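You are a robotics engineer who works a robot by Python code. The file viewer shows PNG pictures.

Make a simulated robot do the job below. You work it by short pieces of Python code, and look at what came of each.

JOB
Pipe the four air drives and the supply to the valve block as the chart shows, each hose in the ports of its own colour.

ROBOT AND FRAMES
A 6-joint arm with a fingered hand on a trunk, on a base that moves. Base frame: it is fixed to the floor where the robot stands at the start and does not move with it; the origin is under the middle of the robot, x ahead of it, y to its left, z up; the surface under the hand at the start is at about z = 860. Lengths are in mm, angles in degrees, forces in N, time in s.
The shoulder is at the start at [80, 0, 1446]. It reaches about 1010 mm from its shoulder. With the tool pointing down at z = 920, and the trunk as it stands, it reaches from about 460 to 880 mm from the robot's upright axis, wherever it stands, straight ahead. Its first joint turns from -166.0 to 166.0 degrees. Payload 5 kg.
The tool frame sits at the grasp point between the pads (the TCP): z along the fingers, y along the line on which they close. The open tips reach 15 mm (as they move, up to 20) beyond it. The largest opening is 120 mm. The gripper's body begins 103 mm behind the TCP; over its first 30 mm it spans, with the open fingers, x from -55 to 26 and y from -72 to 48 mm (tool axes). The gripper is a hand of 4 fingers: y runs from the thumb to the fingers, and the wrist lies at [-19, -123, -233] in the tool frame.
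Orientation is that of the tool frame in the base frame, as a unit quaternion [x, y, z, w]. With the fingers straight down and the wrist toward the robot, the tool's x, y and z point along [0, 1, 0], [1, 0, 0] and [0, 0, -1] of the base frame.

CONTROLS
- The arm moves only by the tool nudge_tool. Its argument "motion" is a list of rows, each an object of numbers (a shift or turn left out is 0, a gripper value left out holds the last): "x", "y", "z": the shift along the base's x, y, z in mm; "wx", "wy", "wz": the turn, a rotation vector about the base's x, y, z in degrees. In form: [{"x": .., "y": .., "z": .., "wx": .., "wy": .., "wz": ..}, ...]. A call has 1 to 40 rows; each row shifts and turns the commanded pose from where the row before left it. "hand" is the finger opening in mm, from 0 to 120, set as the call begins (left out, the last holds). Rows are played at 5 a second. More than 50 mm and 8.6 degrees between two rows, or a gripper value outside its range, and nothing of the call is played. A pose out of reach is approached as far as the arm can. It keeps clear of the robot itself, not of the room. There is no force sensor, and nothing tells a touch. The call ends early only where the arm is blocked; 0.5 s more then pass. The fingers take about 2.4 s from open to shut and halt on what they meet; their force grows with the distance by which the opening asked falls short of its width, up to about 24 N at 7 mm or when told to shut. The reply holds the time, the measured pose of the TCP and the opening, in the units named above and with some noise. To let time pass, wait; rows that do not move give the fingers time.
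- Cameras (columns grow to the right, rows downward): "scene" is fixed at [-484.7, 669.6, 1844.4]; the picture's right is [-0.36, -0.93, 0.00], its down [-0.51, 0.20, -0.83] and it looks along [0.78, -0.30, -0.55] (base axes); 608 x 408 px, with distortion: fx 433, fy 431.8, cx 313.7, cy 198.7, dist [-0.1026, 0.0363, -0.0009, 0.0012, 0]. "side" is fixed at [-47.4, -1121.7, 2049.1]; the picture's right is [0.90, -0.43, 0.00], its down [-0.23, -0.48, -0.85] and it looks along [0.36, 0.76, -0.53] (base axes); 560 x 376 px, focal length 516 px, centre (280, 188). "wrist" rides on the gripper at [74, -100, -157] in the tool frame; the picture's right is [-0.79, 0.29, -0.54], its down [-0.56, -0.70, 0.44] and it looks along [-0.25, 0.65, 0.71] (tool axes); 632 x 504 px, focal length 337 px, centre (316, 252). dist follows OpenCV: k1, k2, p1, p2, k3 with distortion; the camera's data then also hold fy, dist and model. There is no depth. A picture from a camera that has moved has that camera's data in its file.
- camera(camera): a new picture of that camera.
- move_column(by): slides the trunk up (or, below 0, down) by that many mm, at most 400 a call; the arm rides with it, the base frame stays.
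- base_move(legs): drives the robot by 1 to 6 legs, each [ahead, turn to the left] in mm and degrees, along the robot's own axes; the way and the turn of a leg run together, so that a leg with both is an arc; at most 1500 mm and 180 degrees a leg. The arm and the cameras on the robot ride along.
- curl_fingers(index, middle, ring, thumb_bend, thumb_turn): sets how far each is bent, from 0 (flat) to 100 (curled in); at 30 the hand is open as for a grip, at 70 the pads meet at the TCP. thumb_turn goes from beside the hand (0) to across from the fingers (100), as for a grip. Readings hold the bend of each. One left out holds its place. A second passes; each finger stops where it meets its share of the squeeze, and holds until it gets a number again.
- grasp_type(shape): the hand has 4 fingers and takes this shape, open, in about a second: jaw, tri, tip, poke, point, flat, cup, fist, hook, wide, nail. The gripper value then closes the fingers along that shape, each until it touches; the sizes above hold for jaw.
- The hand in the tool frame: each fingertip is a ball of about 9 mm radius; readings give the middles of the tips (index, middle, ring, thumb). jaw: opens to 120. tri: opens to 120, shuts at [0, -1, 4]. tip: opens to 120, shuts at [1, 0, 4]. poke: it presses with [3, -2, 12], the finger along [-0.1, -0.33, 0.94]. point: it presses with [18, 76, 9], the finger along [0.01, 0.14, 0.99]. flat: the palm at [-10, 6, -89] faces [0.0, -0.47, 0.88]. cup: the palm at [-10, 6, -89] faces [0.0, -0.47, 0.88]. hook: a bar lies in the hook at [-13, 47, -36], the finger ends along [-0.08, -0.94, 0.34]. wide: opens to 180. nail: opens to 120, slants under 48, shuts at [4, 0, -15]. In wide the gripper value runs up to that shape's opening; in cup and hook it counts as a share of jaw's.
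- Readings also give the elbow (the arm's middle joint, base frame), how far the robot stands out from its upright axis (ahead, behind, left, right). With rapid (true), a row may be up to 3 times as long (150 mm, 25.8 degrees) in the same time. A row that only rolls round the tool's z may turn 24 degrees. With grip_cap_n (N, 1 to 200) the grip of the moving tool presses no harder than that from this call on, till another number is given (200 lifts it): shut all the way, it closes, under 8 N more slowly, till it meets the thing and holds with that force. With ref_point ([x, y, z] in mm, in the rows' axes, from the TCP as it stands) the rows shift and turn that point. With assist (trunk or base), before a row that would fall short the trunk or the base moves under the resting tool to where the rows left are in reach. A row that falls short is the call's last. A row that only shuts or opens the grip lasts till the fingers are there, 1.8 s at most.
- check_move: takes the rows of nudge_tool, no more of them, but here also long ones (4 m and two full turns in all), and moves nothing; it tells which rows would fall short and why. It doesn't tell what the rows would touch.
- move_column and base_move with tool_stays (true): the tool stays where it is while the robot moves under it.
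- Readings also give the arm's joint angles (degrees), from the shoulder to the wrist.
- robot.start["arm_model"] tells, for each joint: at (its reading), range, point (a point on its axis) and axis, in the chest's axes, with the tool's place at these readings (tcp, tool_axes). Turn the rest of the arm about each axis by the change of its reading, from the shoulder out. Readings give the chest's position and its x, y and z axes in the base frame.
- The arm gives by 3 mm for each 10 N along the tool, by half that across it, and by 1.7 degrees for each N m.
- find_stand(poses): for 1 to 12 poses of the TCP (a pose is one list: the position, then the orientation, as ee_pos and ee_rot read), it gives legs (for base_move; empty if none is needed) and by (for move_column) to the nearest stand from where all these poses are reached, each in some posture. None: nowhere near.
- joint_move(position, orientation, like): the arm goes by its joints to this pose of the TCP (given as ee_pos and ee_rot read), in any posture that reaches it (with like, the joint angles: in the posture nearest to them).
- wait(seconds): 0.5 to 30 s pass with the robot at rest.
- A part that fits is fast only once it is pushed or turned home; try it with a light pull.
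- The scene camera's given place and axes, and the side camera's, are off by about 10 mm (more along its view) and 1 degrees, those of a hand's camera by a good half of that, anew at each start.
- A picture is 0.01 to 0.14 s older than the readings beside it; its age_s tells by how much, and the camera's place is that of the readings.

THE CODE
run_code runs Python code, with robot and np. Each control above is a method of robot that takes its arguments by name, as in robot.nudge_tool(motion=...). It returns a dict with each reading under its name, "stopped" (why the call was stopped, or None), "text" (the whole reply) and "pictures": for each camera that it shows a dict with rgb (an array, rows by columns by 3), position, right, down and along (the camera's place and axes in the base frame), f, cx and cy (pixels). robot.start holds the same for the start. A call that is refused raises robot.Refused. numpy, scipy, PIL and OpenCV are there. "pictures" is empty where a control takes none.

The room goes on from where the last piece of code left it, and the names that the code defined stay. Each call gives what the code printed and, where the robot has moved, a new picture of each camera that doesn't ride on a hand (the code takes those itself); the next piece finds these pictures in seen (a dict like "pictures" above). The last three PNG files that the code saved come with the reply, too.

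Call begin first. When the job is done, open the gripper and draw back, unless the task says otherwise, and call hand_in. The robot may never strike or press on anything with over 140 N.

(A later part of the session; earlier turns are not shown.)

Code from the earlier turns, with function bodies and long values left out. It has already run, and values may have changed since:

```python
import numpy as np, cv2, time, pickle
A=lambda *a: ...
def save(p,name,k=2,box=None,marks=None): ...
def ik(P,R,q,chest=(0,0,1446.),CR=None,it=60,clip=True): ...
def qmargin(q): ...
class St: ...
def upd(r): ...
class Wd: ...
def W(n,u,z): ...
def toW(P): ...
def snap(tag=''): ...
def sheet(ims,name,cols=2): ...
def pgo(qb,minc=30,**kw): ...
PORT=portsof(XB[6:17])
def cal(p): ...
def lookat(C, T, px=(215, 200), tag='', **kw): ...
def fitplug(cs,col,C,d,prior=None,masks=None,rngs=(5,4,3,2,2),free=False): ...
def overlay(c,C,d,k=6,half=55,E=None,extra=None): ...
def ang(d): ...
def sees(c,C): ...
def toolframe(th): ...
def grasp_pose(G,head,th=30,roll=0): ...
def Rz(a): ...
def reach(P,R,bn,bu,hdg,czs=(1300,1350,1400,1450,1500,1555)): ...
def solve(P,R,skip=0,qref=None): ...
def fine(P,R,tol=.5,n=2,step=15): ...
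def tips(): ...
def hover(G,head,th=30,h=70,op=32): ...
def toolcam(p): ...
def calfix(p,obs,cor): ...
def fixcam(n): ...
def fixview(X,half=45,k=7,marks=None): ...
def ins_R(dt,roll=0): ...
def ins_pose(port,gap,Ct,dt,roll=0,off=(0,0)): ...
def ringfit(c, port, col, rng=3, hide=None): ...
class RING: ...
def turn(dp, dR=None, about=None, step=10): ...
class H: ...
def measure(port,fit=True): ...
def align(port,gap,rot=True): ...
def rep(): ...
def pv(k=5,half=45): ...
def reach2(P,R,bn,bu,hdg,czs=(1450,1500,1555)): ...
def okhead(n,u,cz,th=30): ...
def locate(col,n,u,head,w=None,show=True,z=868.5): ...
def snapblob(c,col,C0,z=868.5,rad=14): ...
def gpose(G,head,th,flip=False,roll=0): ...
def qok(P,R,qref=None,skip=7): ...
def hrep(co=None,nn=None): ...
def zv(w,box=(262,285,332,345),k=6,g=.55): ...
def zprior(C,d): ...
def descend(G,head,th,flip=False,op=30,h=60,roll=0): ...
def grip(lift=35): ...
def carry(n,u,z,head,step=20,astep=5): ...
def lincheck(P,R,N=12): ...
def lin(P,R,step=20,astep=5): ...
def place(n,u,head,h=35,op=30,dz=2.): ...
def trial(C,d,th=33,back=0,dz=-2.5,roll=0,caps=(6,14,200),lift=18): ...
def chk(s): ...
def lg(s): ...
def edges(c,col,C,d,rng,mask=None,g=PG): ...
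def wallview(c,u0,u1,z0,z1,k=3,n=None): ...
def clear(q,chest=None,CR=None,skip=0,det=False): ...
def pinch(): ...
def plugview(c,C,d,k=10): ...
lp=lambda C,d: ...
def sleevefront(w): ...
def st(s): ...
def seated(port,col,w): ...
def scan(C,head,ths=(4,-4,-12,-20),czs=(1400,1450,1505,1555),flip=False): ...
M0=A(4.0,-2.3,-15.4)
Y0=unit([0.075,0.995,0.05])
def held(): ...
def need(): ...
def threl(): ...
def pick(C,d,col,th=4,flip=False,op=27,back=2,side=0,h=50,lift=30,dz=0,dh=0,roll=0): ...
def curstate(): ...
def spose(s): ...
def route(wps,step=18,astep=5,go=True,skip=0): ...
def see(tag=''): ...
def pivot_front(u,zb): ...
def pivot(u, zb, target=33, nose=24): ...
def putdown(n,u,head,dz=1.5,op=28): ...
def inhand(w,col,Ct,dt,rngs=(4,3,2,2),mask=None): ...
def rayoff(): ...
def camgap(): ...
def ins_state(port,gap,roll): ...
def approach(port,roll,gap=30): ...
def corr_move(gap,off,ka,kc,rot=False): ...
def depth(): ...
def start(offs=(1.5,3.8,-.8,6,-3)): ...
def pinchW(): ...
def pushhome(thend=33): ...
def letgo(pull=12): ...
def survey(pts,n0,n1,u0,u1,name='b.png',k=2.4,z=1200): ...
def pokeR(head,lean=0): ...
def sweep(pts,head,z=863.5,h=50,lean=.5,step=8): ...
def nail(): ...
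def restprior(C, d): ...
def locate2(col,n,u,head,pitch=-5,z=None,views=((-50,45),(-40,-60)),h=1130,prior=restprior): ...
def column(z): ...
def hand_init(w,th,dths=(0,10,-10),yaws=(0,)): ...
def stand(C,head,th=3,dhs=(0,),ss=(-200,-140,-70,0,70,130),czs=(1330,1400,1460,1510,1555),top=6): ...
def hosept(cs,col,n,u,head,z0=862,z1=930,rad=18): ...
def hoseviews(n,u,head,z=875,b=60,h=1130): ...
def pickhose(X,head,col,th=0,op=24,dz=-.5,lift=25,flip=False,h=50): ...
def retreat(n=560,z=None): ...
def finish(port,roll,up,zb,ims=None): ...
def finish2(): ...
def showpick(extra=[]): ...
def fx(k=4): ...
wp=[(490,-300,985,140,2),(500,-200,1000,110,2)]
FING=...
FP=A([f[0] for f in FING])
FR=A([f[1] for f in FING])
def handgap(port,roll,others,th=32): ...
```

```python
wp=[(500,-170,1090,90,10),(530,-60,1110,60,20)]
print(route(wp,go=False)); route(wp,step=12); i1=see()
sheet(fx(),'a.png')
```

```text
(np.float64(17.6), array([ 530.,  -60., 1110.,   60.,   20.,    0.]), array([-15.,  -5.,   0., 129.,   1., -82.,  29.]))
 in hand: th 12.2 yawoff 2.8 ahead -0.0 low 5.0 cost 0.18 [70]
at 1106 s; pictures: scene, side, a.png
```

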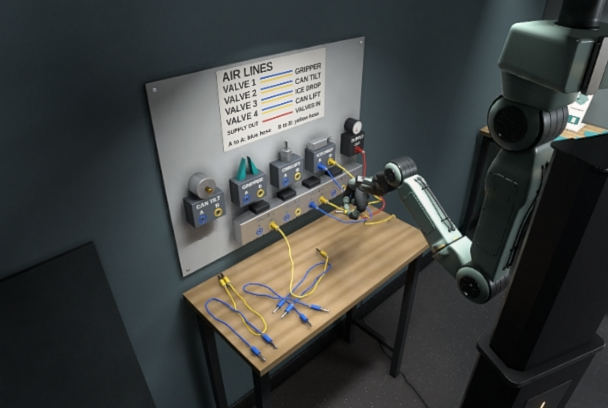

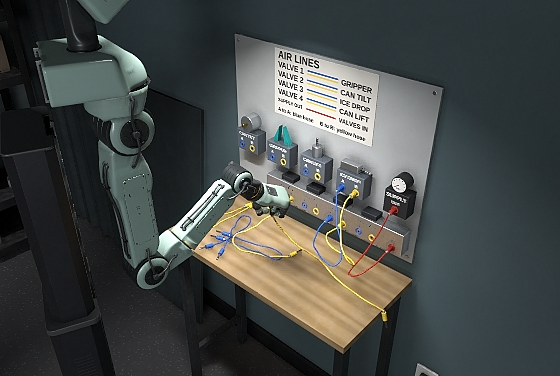

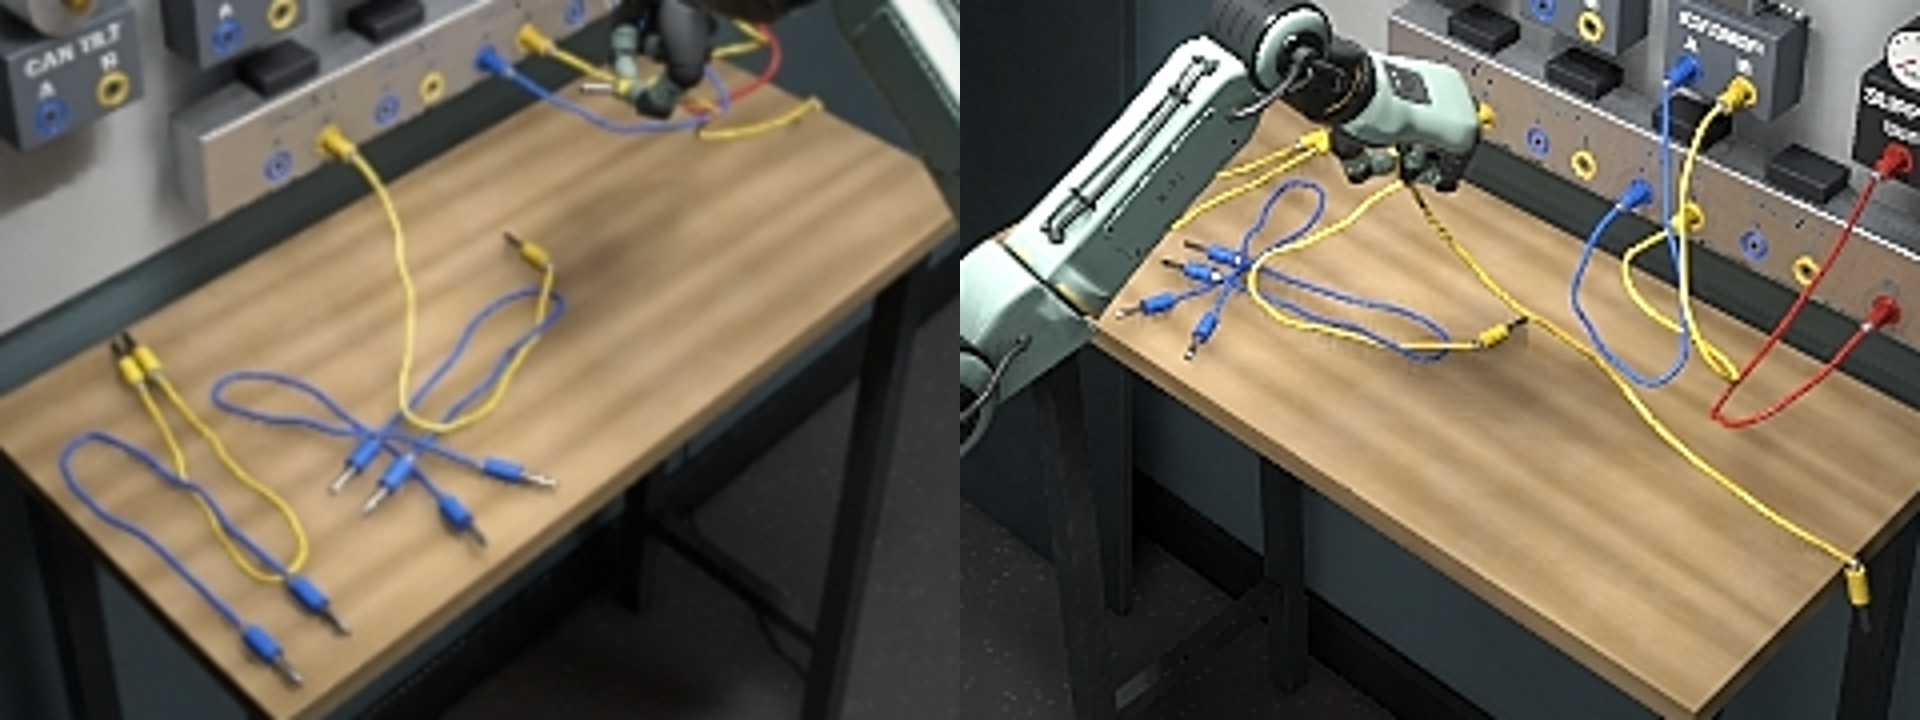

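```python
for hdg in (40,60,80):
  for n in (520,570):
    wp=[(520,-160,1130,hdg,45),(n,-330,1250,hdg,65),(n,-400,1340,hdg,70),(n,-400,1400,hdg,70)]
    print(hdg,n,route(wp,go=False))
```

```text
40 520 (np.float64(17.2), array([ 526., -104., 1118.,   51.,   31.,   -0.]), array([ -5.,  -8.,   0., 130.,   9., -75.,  33.]))
40 570 (np.float64(17.2), array([ 526., -104., 1118.,   51.,   31.,   -0.]), array([ -5.,  -8.,   0., 130.,   9., -75.,  33.]))
60 520 (np.float64(17.9), array([ 528.,  -78., 1112.,   60.,   24.,   -0.]), array([ -9.,  -6.,   0., 129.,   8., -79.,  27.]))
60 570 (np.float64(17.9), array([ 528.,  -78., 1112.,   60.,   24.,   -0.]), array([ -9.,  -6.,   0., 129.,   8., -79.,  27.]))
80 520 (np.float64(6.0), array([ 520., -400., 1400.,   80.,   70.,    0.]), array([  39.,   45.,    0.,   78.,   83., -109.,   19.]))
80 570 (np.float64(9.8), array([ 570., -400., 1400.,   80.,   70.,    0.]), array([  35.,   49.,    0.,   71.,   80., -105.,   15.]))
at 1106 s; pictures: none, as the robot has not moved
```

```python
wp=[(520,-160,1130,50,45),(540,-330,1250,45,65),(560,-400,1340,45,70)]
route(wp,step=14); i1=see()
sd=robot.camera(camera='side')['pictures']['side']
sheet([save(sd,None,3,(230,100,470,350)),i1],'a.png')
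```

```text
in hand: th 14.7 yawoff 5.3 ahead 0.5 low 4.9 cost 0.41 [72]
at 1113 s; pictures: scene, side, a.png
```

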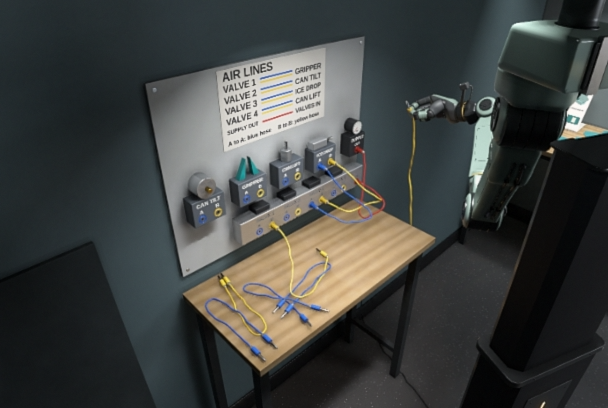

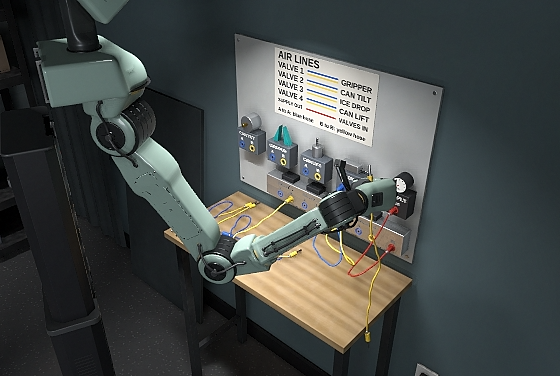

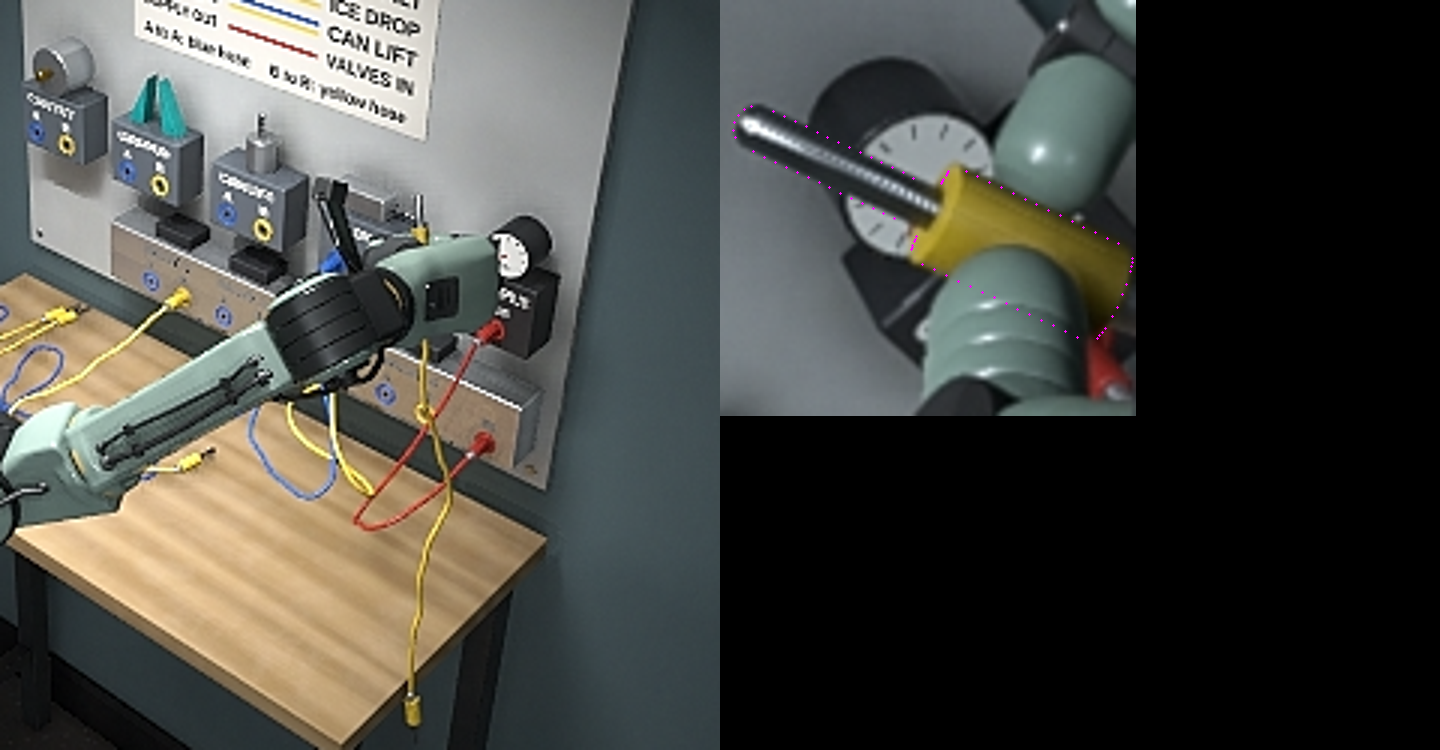

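```python
wp=[(550,-410,1455,45,70),(490,-330,1455,40,70),(490,-170,1450,35,70)]
print(route(wp,go=False))
route(wp,step=12); upd(robot.wait(seconds=2)); i1=see()
sd=robot.camera(camera='side')['pictures']['side']
sheet([save(sd,None,3,(200,80,440,330)),i1],'a.png')
```

```text
(-99, array([ 490., -223., 1452.,   37.,   70.,    0.]), array([ 27.,  18.,   0., 147.,  45., -98.,  69.]))
Traceback (most recent call last):
  File "code116", line 3, in <module>
    route(wp,step=12); upd(robot.wait(seconds=2)); i1=see()
    ~~~~~^^^^^^^^^^^^
Exception: route not feasible (-99, array([ 490., -239., 1452.,   37.,   70.,    0.]), array([ 30.,  20.,   0., 147.,  48., -97.,  68.]))
at 1113 s; pictures: none, as the robot has not moved
```

```python
for wp in ([(560,-410,1455,45,70),(550,-330,1455,30,60),(550,-200,1450,20,55)],[(560,-410,1455,45,70),(540,-330,1455,20,60),(540,-220,1450,0,60)],[(560,-410,1455,45,70),(520,-330,1455,20,50),(520,-260,1450,0,50)]):
    print(route(wp,go=False))
```

```text
(-99, array([ 550., -216., 1451.,   21.,   56.,    0.]), array([   4.,   29.,    0.,  147.,    5., -114.,   67.]))
(-99, array([ 540., -267., 1452.,    9.,   60.,    0.]), array([   5.,   26.,    0.,  147.,   -5., -108.,   71.]))
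(-99, array([ 520., -330., 1455.,   20.,   50.,    0.]), array([  22.,   35.,    0.,  140.,   18., -115.,   61.]))
at 1113 s; pictures: none, as the robot has not moved
```

```python
wp=[(560,-410,1450,45,70),(545,-320,1450,45,75)]
wp2=[(545,-300,1380,45,75),(545,-200,1250,30,60),(560,-80,1130,0,40),(680,-40,1085,0,39)]
print(route(wp+wp2,go=False))
route(wp,step=12); upd(robot.wait(seconds=1.5)); sd=robot.camera(camera='side')['pictures']['side']
route(wp2,step=14); i1=see()
sheet([save(sd,None,3,(200,80,440,330)),i1],'a.png')
```

```text
(np.float64(10.0), array([ 548., -176., 1226.,   24.,   56.,    0.]), array([ -1.,  -8.,   0., 137.,   3., -65.,  66.]))
 in hand: th 15.5 yawoff 9.0 ahead 0.8 low 4.9 cost 0.51 [71]
at 1129 s; pictures: scene, side, a.png
```

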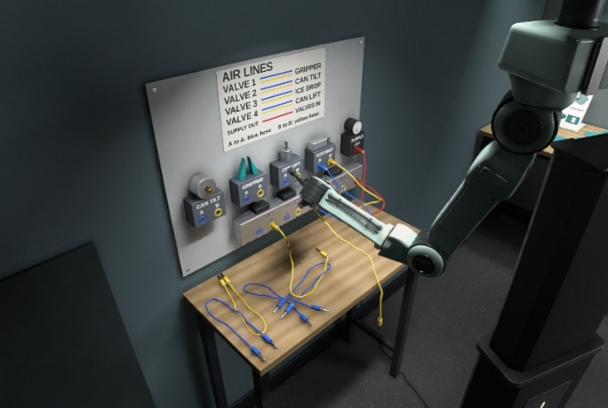

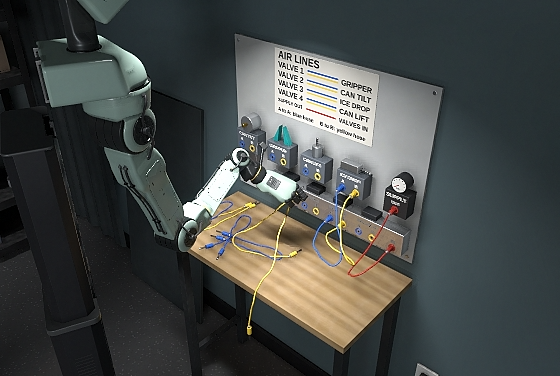

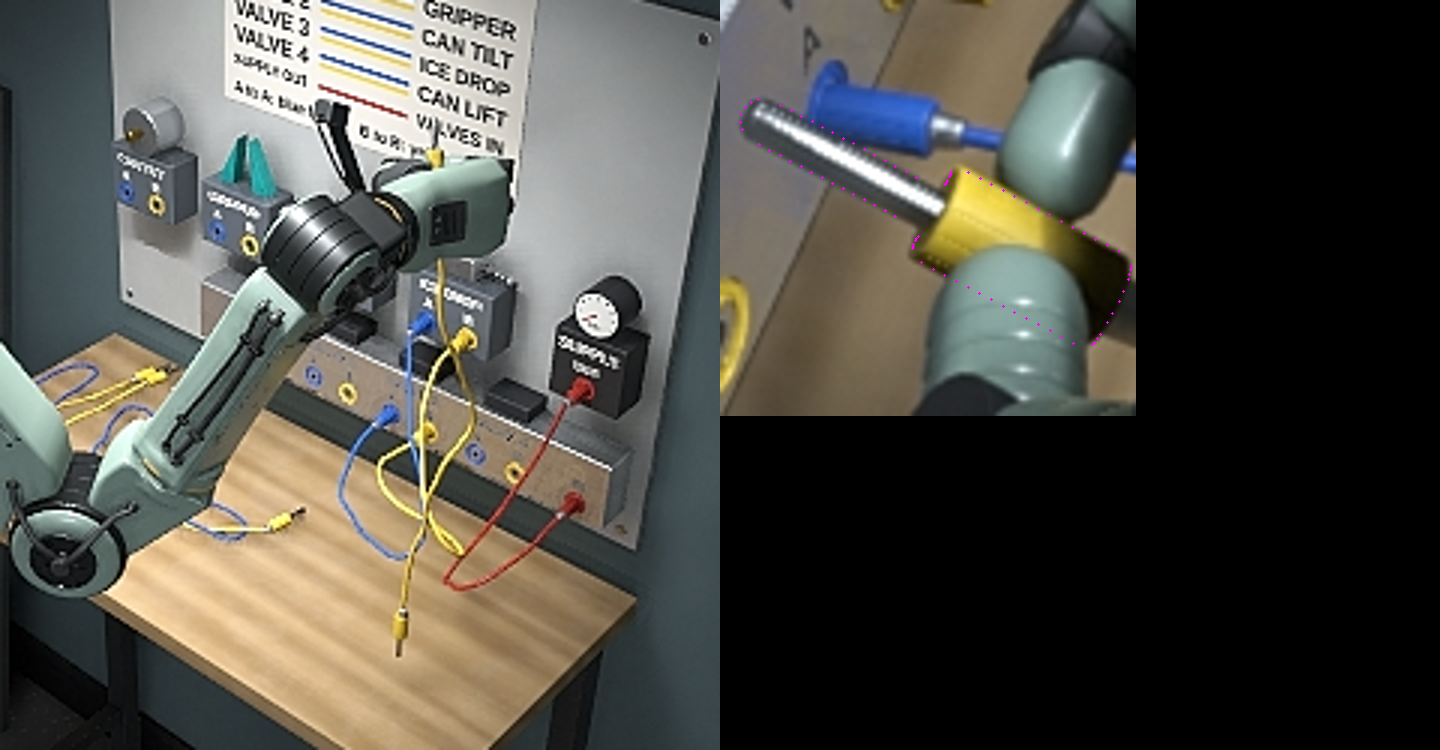

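```python
ims=[pivot(-40,1115.2)]; ims.append(zv(pivot.w,(220,240,380,370),3,.8)); sheet(ims,'a.png',3); print(curstate(),tips()[[0,3]].ravel())
```

```text
in hand: th 32.0 yawoff 6.0 ahead 0.6 low 6.2 cost 0.33 [71]
[ 703.58  -39.88 1091.98    0.11   57.04   -0.05] [  5.4  10.9 -14.9   3.9 -15.6 -15.7]
at 1137 s; pictures: scene, side, a.png
```

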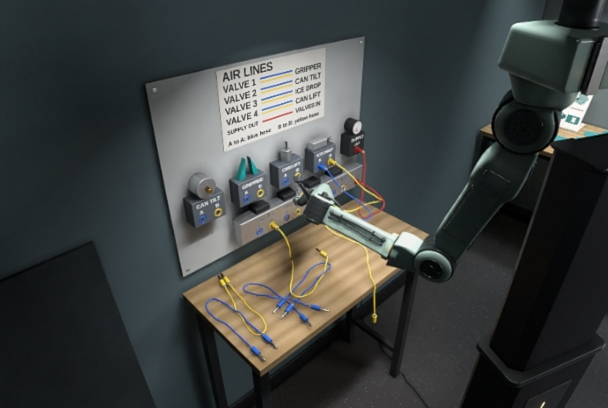

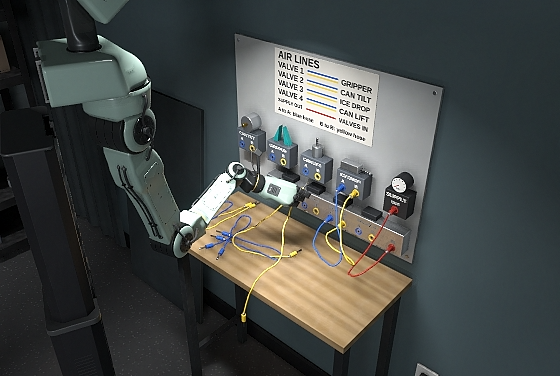

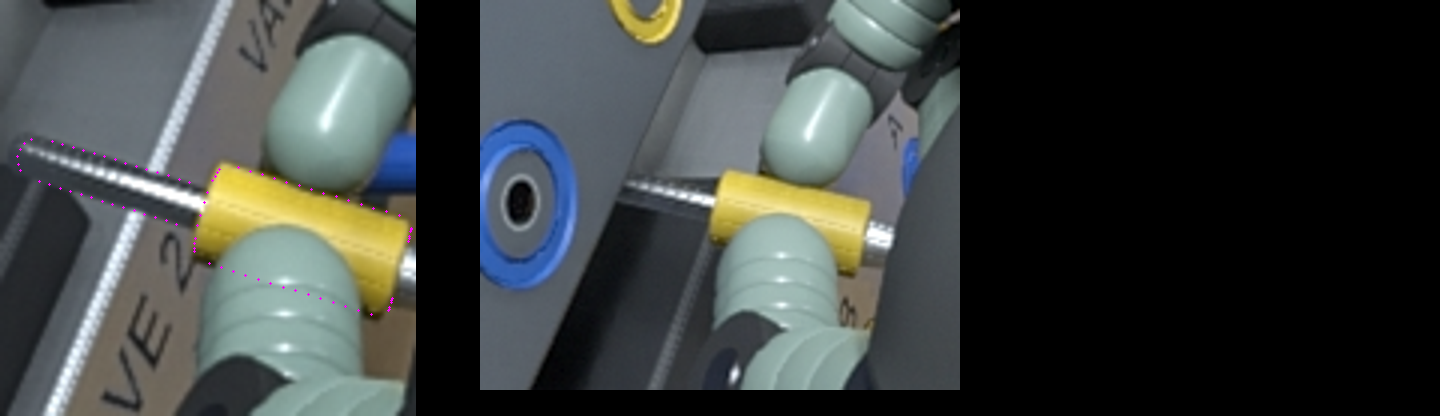

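```python
for ro in (0,-10,-20,-30): print(ro,handgap('v2B',ro,['v1B','v3A','iceA']))
P,R=ins_state('v2B',30,-15); print(lincheck(P,R))
ims=[approach('v2B',-15)]; ims.append(zv(snap(),(0,0,632,504),1,.8)); sheet(ims,'a.png',2); print(tips()[[0,3]].ravel())
```

```text
0 ({'v1B': (55, 13), 'v3A': (7, 2), 'iceA': (77, 5)}, 19)
-10 ({'v1B': (52, 14), 'v3A': (15, 2), 'iceA': (80, 5)}, 19)
-20 ({'v1B': (43, 15), 'v3A': (21, 6), 'iceA': (88, 5)}, 19)
-30 ({'v1B': (33, 16), 'v3A': (21, 8), 'iceA': (96, 4)}, 19)
38.95180609171619
front in hand: th 25.9 yawoff 5.0 ahead 0.7 low 7.4 cost 0.14 [73]
[  5.3  11.7 -14.8   4.7 -15.8 -16.2]
at 1142 s; pictures: scene, side, a.png
```

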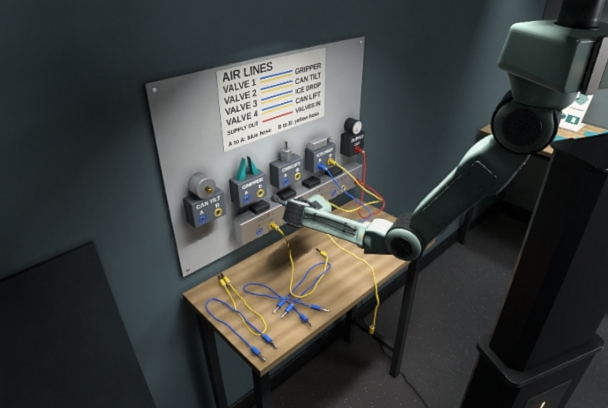

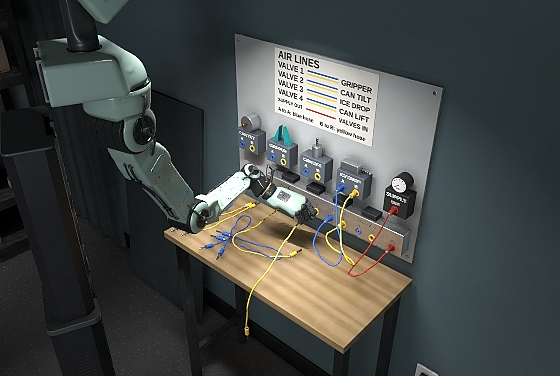

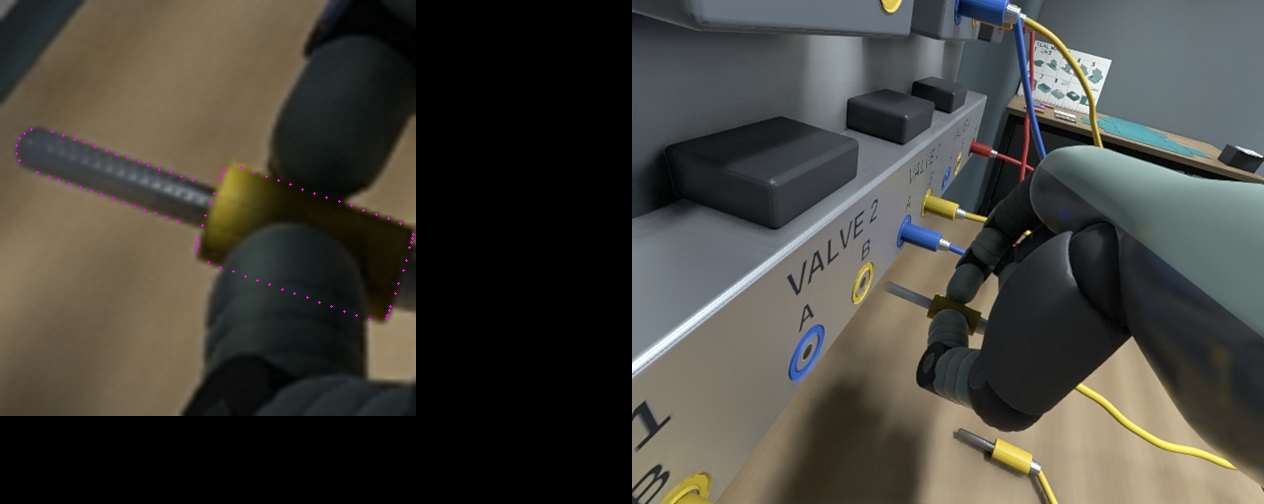

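```python
finish2()
```

```text
off 1.5 th 21.1 e [-3.44 -1.05 -0.85] along 1.3 clear 18 depth 4.7 pushed 0.0 turned 0.0
a [-25.16   1.94   5.79] clr 27; 5 [-20.58   1.52   6.67] clr 23; 5 [-13.61   1.21   6.69] clr 16; 2.7 [-13.41   0.91   7.09] clr 14; 2.5 [-13.22   0.83   6.99] clr 13; 2.5 [-10.56   1.46   7.08] clr 13; last [-10.48   1.43   7.17] clr 13; extra 17.76242994648733
at 1168 s; pictures: scene, side, a.png
```

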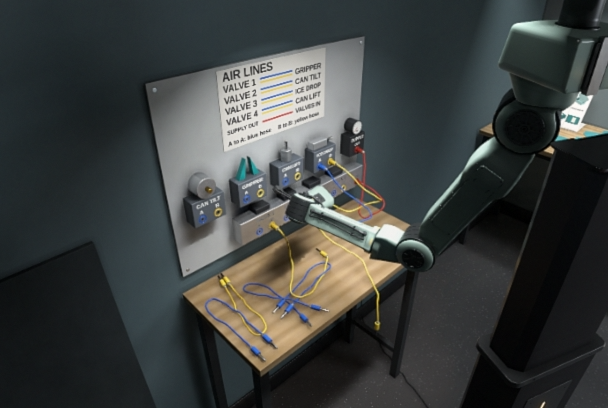

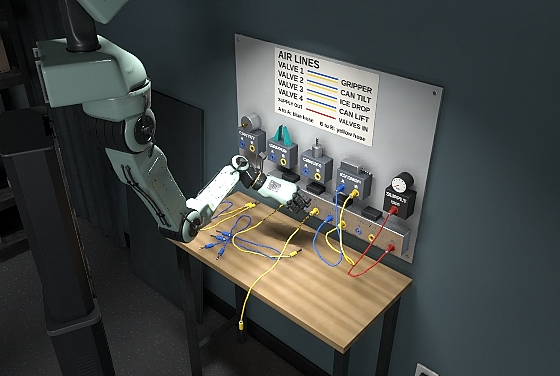

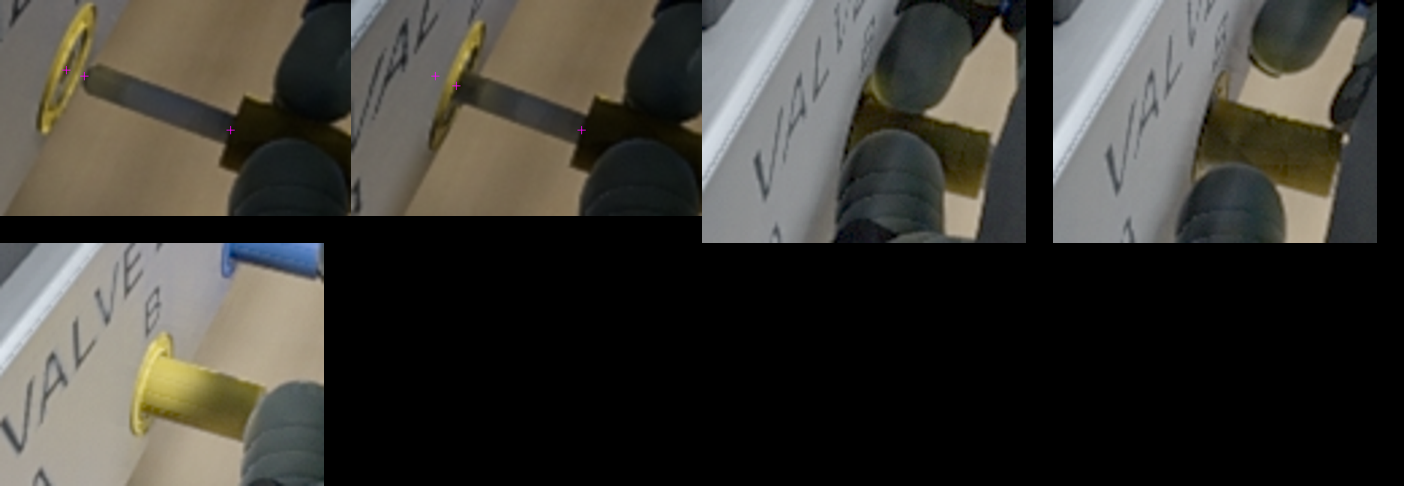

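```python
retreat(560,1080)
P,R=gpose(W(540,60,1040),90,5); q,m=qok(P,R); print(m); pgo(q)
w=lookat((490,140,1110),(480,145,865))
Cb,db=locate('b',470,132,204,w=w); ib=locate.im[1]
P,R=gpose(W(471,132,940),198,3); q,m=qok(P,R); print(q,m); pgo(q,hand=27); w2=snap()
C,d=fitplug([cal(w),cal(w2)],'b',Cb,db,prior=restprior,rngs=(6,4,3,2,2)); print(toW(C),ang(d),fitplug.cost,fitplug.n)
sheet([save(w,None,1),ib,save(w2,None,1),overlay(cal(w2),C,d,5,50)],'a.png',2)
```

```text
29.304819465408684
plug [473.26 133.21 867.29] [-154.29    0.44] cost 0.12 [86]
[ -29.65   12.77    0.     81.52   37.96 -102.4   -94.06] 12.602969334176606
[473.01 133.15 867.57] [-154.32   -0.28] 0.28217396157271857 [86, 71]
at 1179 s; pictures: scene, side, a.png
```

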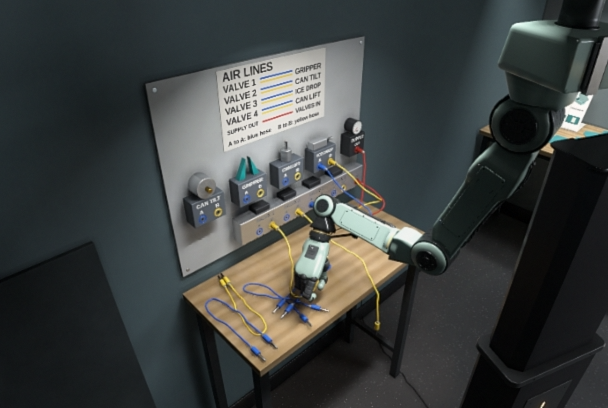

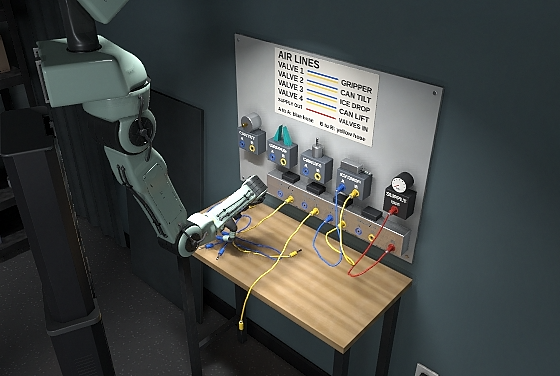

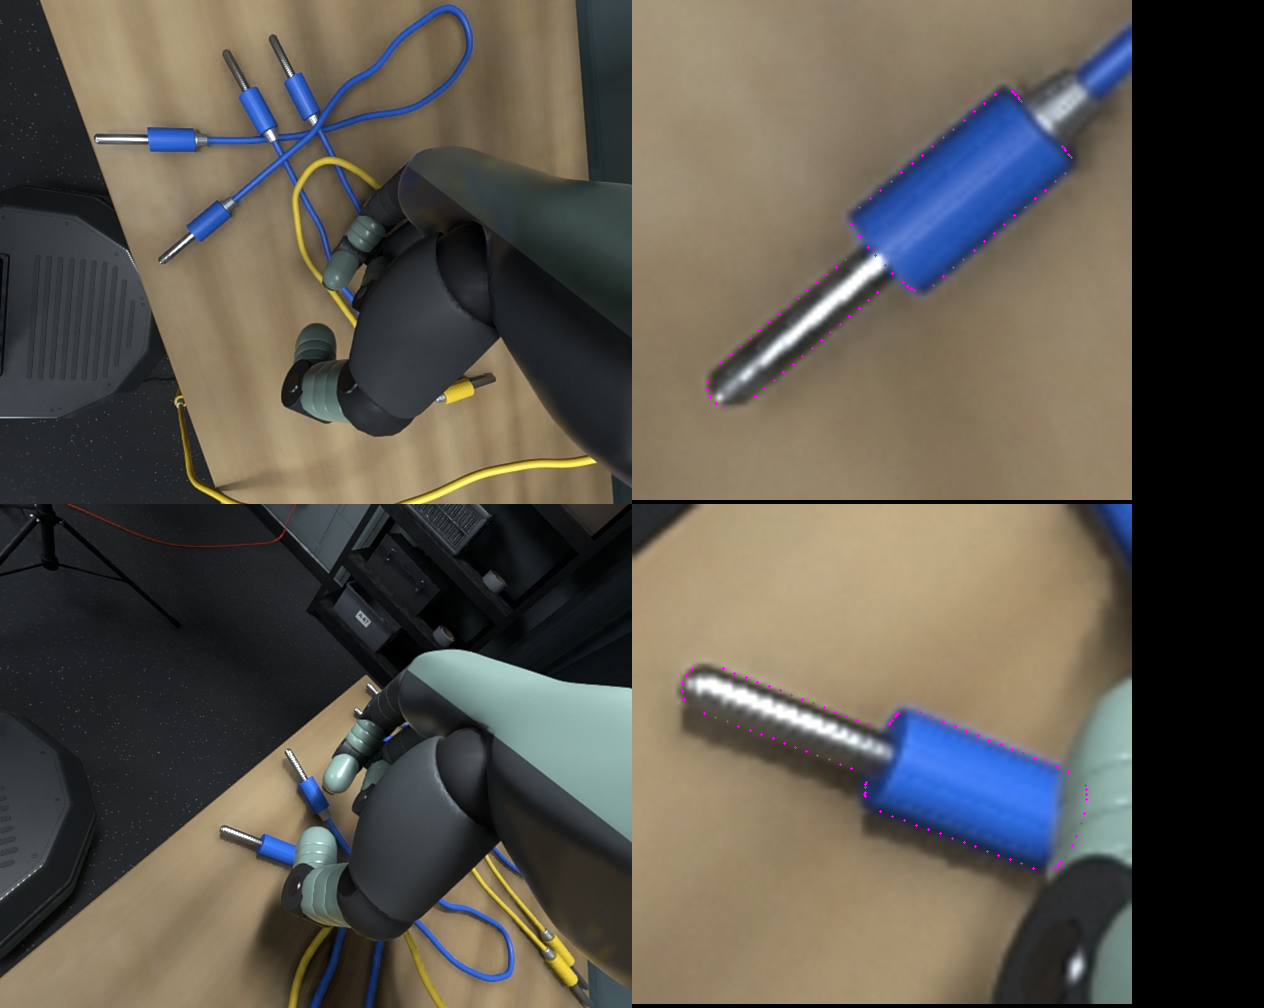

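```python
pick.im=[]
try:
    pick(C,d,'b',th=2,back=2.5,dh=-4,op=26,lift=25,h=45)
finally: showpick()
H.head%=360; print(curstate())
for wp in ([(500,160,950,190,5),(540,220,1010,130,15),(570,230,1060,60,25),(620,200,1085,0,28),(690,150,1085,0,28)],):
    print(route(wp,go=False))
```

```text
at [ 0.44 -0.57  0.01]
in hand: th -0.4 yawoff -3.6 ahead 2.7 low 0.8 cost 0.14 [61]
[474.45 134.79 893.4  201.96   1.95  -0.01]
(np.float64(7.1), array([ 620.,  200., 1085.,    0.,   28.,    0.]), array([ -63.,   27.,    0.,   78.,  -48., -108.,  126.]))
at 1191 s; pictures: scene, side, a.png
```

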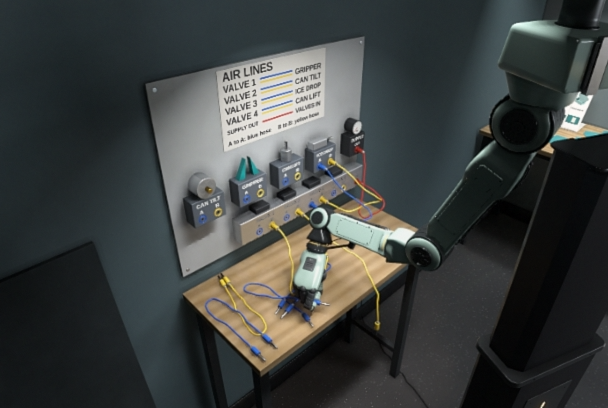

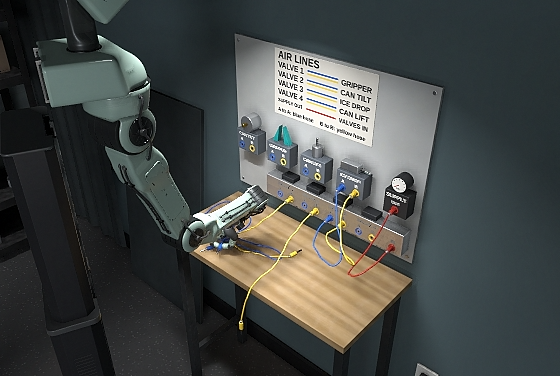

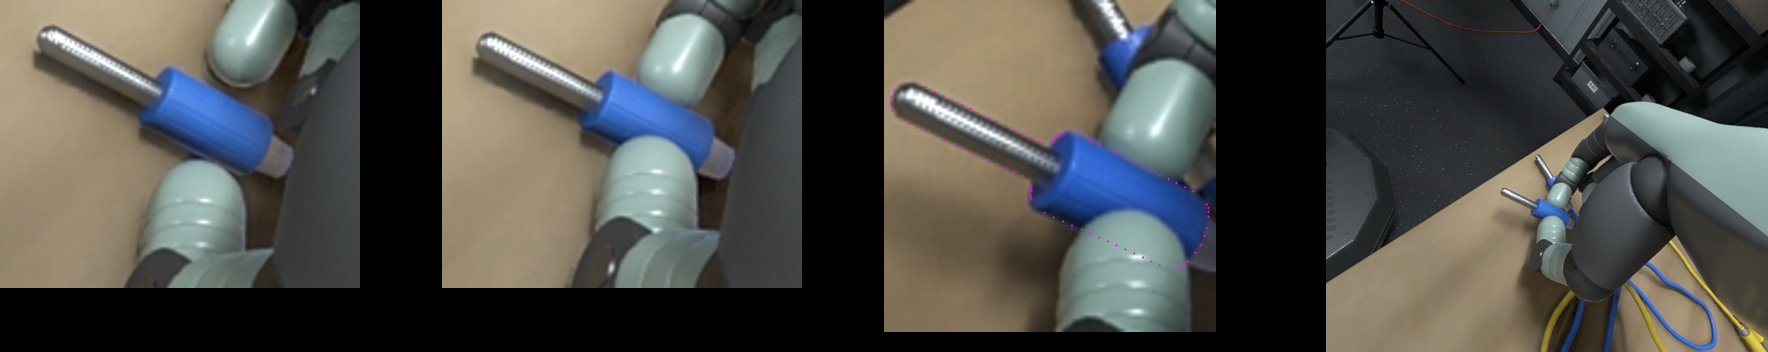

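```python
wp=[(490,160,980,185,10),(520,210,1070,120,30),(570,210,1110,50,40),(630,170,1090,0,32),(680,150,1085,0,28)]
print(route(wp,go=False)); route(wp[:2],step=14); a=fx(3); route(wp[2:],step=14); i1=see(); b=fx(3)
sheet(a+b,'a.png')
```

```text
(np.float64(10.5), array([ 630.,  170., 1090.,    0.,   32.,    0.]), array([ -61.,   24.,    0.,   83.,  -50., -105.,  126.]))
 in hand: th 2.2 yawoff 2.0 ahead 2.9 low 1.3 cost 0.64 [59]
at 1203 s; pictures: scene, side, a.png
```

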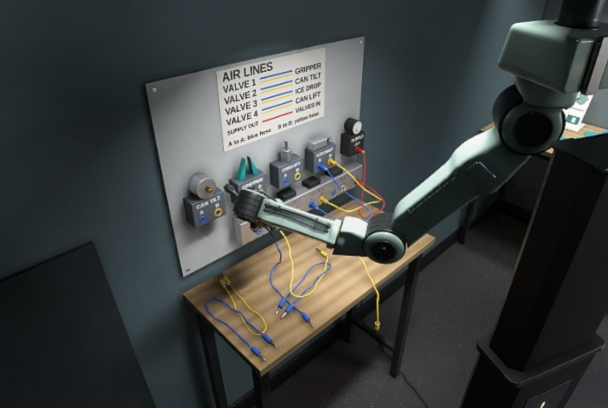

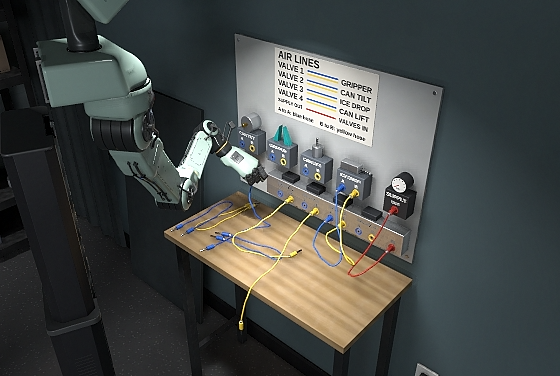

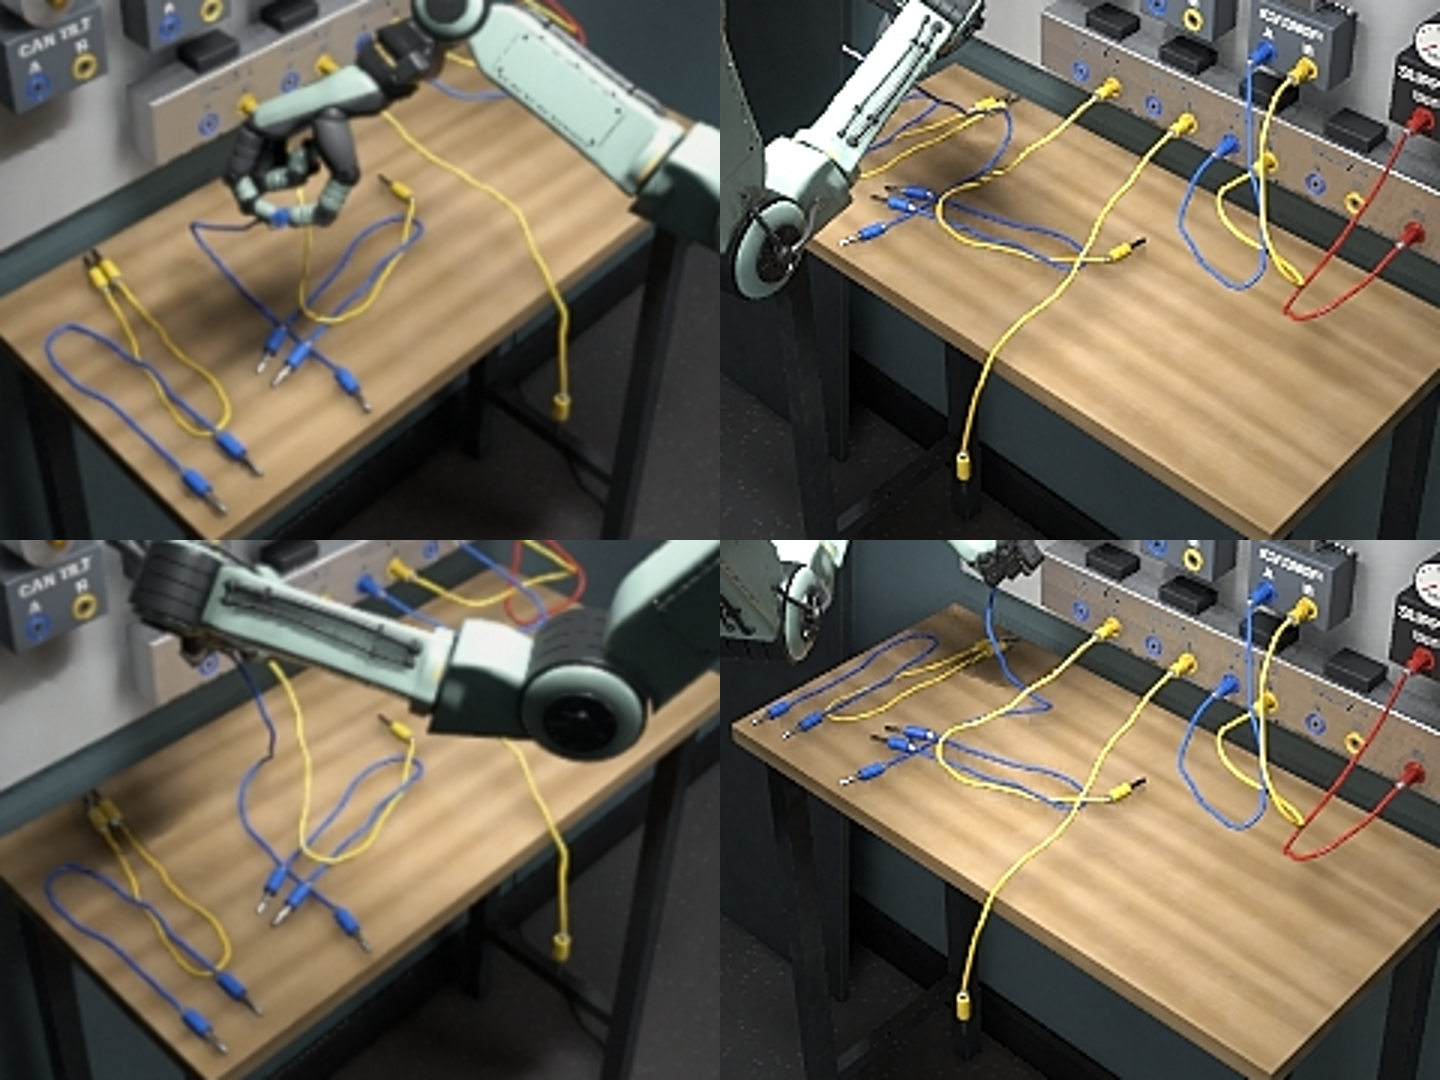

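```python
for ro in (-15,-25,-35,55): print(ro,handgap('v1A',ro,['v1B','v2B']))
w=snap(); hand_init(w,1); ims=[overlay(toolcam(w),H.C,H.d,4,52)]
ims.append(pivot(140,1115.2))
P,R=ins_state('v1A',30,-28); print(lincheck(P,R))
sheet(ims,'a.png',3)
```

```text
-15 ({'v1B': (8, 6), 'v2B': (114, 9)}, 10)
-25 ({'v1B': (11, 6), 'v2B': (119, 9)}, -99)
-35 ({'v1B': (13, 8), 'v2B': (126, 9)}, -99)
55 ({'v1B': (7, 4), 'v2B': (71, 5)}, 19)
in hand: th 2.1 yawoff 1.9 ahead 2.8 low 1.3 cost 0.63 [59]
in hand: th 33.5 yawoff -0.2 ahead 3.6 low 3.5 cost 0.37 [69]
-99
at 1210 s; pictures: scene, side, a.png
```

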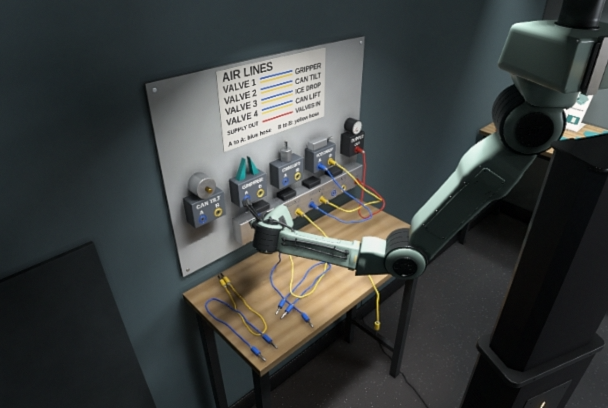

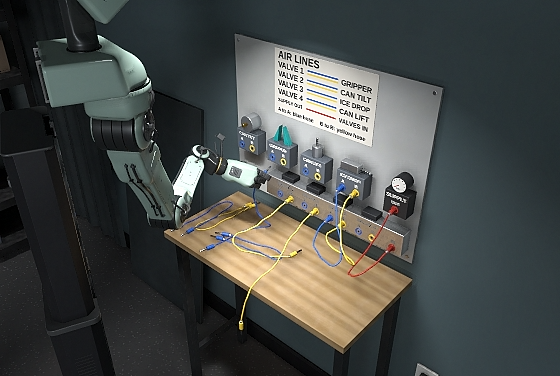

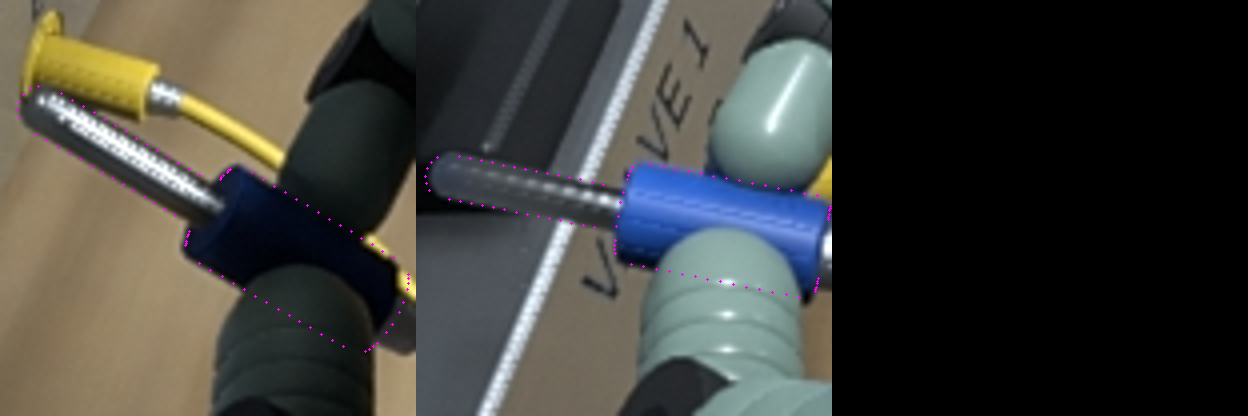

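```python
def scanins(port,rolls,czs=(1330,1380,1430,1480,1520,1555)):
    for ro in rolls:
        o=[]
        for cz in czs:
            ch=A(St.chest[0],St.chest[1],cz); m=99; q=St.q
            for gap,th in((30,22),(0,22),(-27,35),(30,35)):
                dt=A(np.cos(np.radians(th)),0,np.sin(np.radians(th))); P,R=ins_pose(port,gap,M0,dt,ro)
                q,e=ik(P,R,q,ch,St.CR); m=min(m,-99 if e>.5 else min(qmargin(q),clear(q,ch,St.CR,skip=7)+5))
            o.append(round(m))
        print(port,ro,dict(zip(czs,o)))
scanins('v1A',(-15,-20,-25,-30))
```

```text
v1A -15 {1330: 3, 1380: 7, 1430: 10, 1480: 15, 1520: 19, 1555: 17}
v1A -20 {1330: 4, 1380: 7, 1430: 11, 1480: 15, 1520: 19, 1555: -99}
v1A -25 {1330: 5, 1380: 7, 1430: 11, 1480: 15, 1520: -99, 1555: -99}
v1A -30 {1330: 6, 1380: 8, 1430: 11, 1480: 14, 1520: -99, 1555: -99}
at 1210 s; pictures: none, as the robot has not moved
```

```python
route([(680,140,1085,0,50)]); column(1470); see()
ims=[approach('v1A',-22)]; ims.append(zv(snap(),(0,0,632,504),1,.8)); sheet(ims,'b.png',2)
finish2()
```

```text
in hand: th 25.3 yawoff -6.1 ahead 3.8 low 1.8 cost 0.74 [68]
front in hand: th 33.5 yawoff 0.0 ahead 3.9 low 6.6 cost 0.33 [70]
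off 1.5 th 33.7 e [-2.59 -3.89 -4.43] along 5.7 clear 49 depth 4.9 pushed 0.1 turned 1.2
a [-27.02   1.11   4.11] clr 26; 5 [-25.56   0.63   3.21] clr 24; 5 [-17.68   2.54   3.71] clr 17; 3.1 [-15.26   1.6    4.81] clr 15; last [-14.2    3.26   3.5 ] clr 12; extra 13.052761306057214
at 1239 s; pictures: scene, side, b.png, a.png
```

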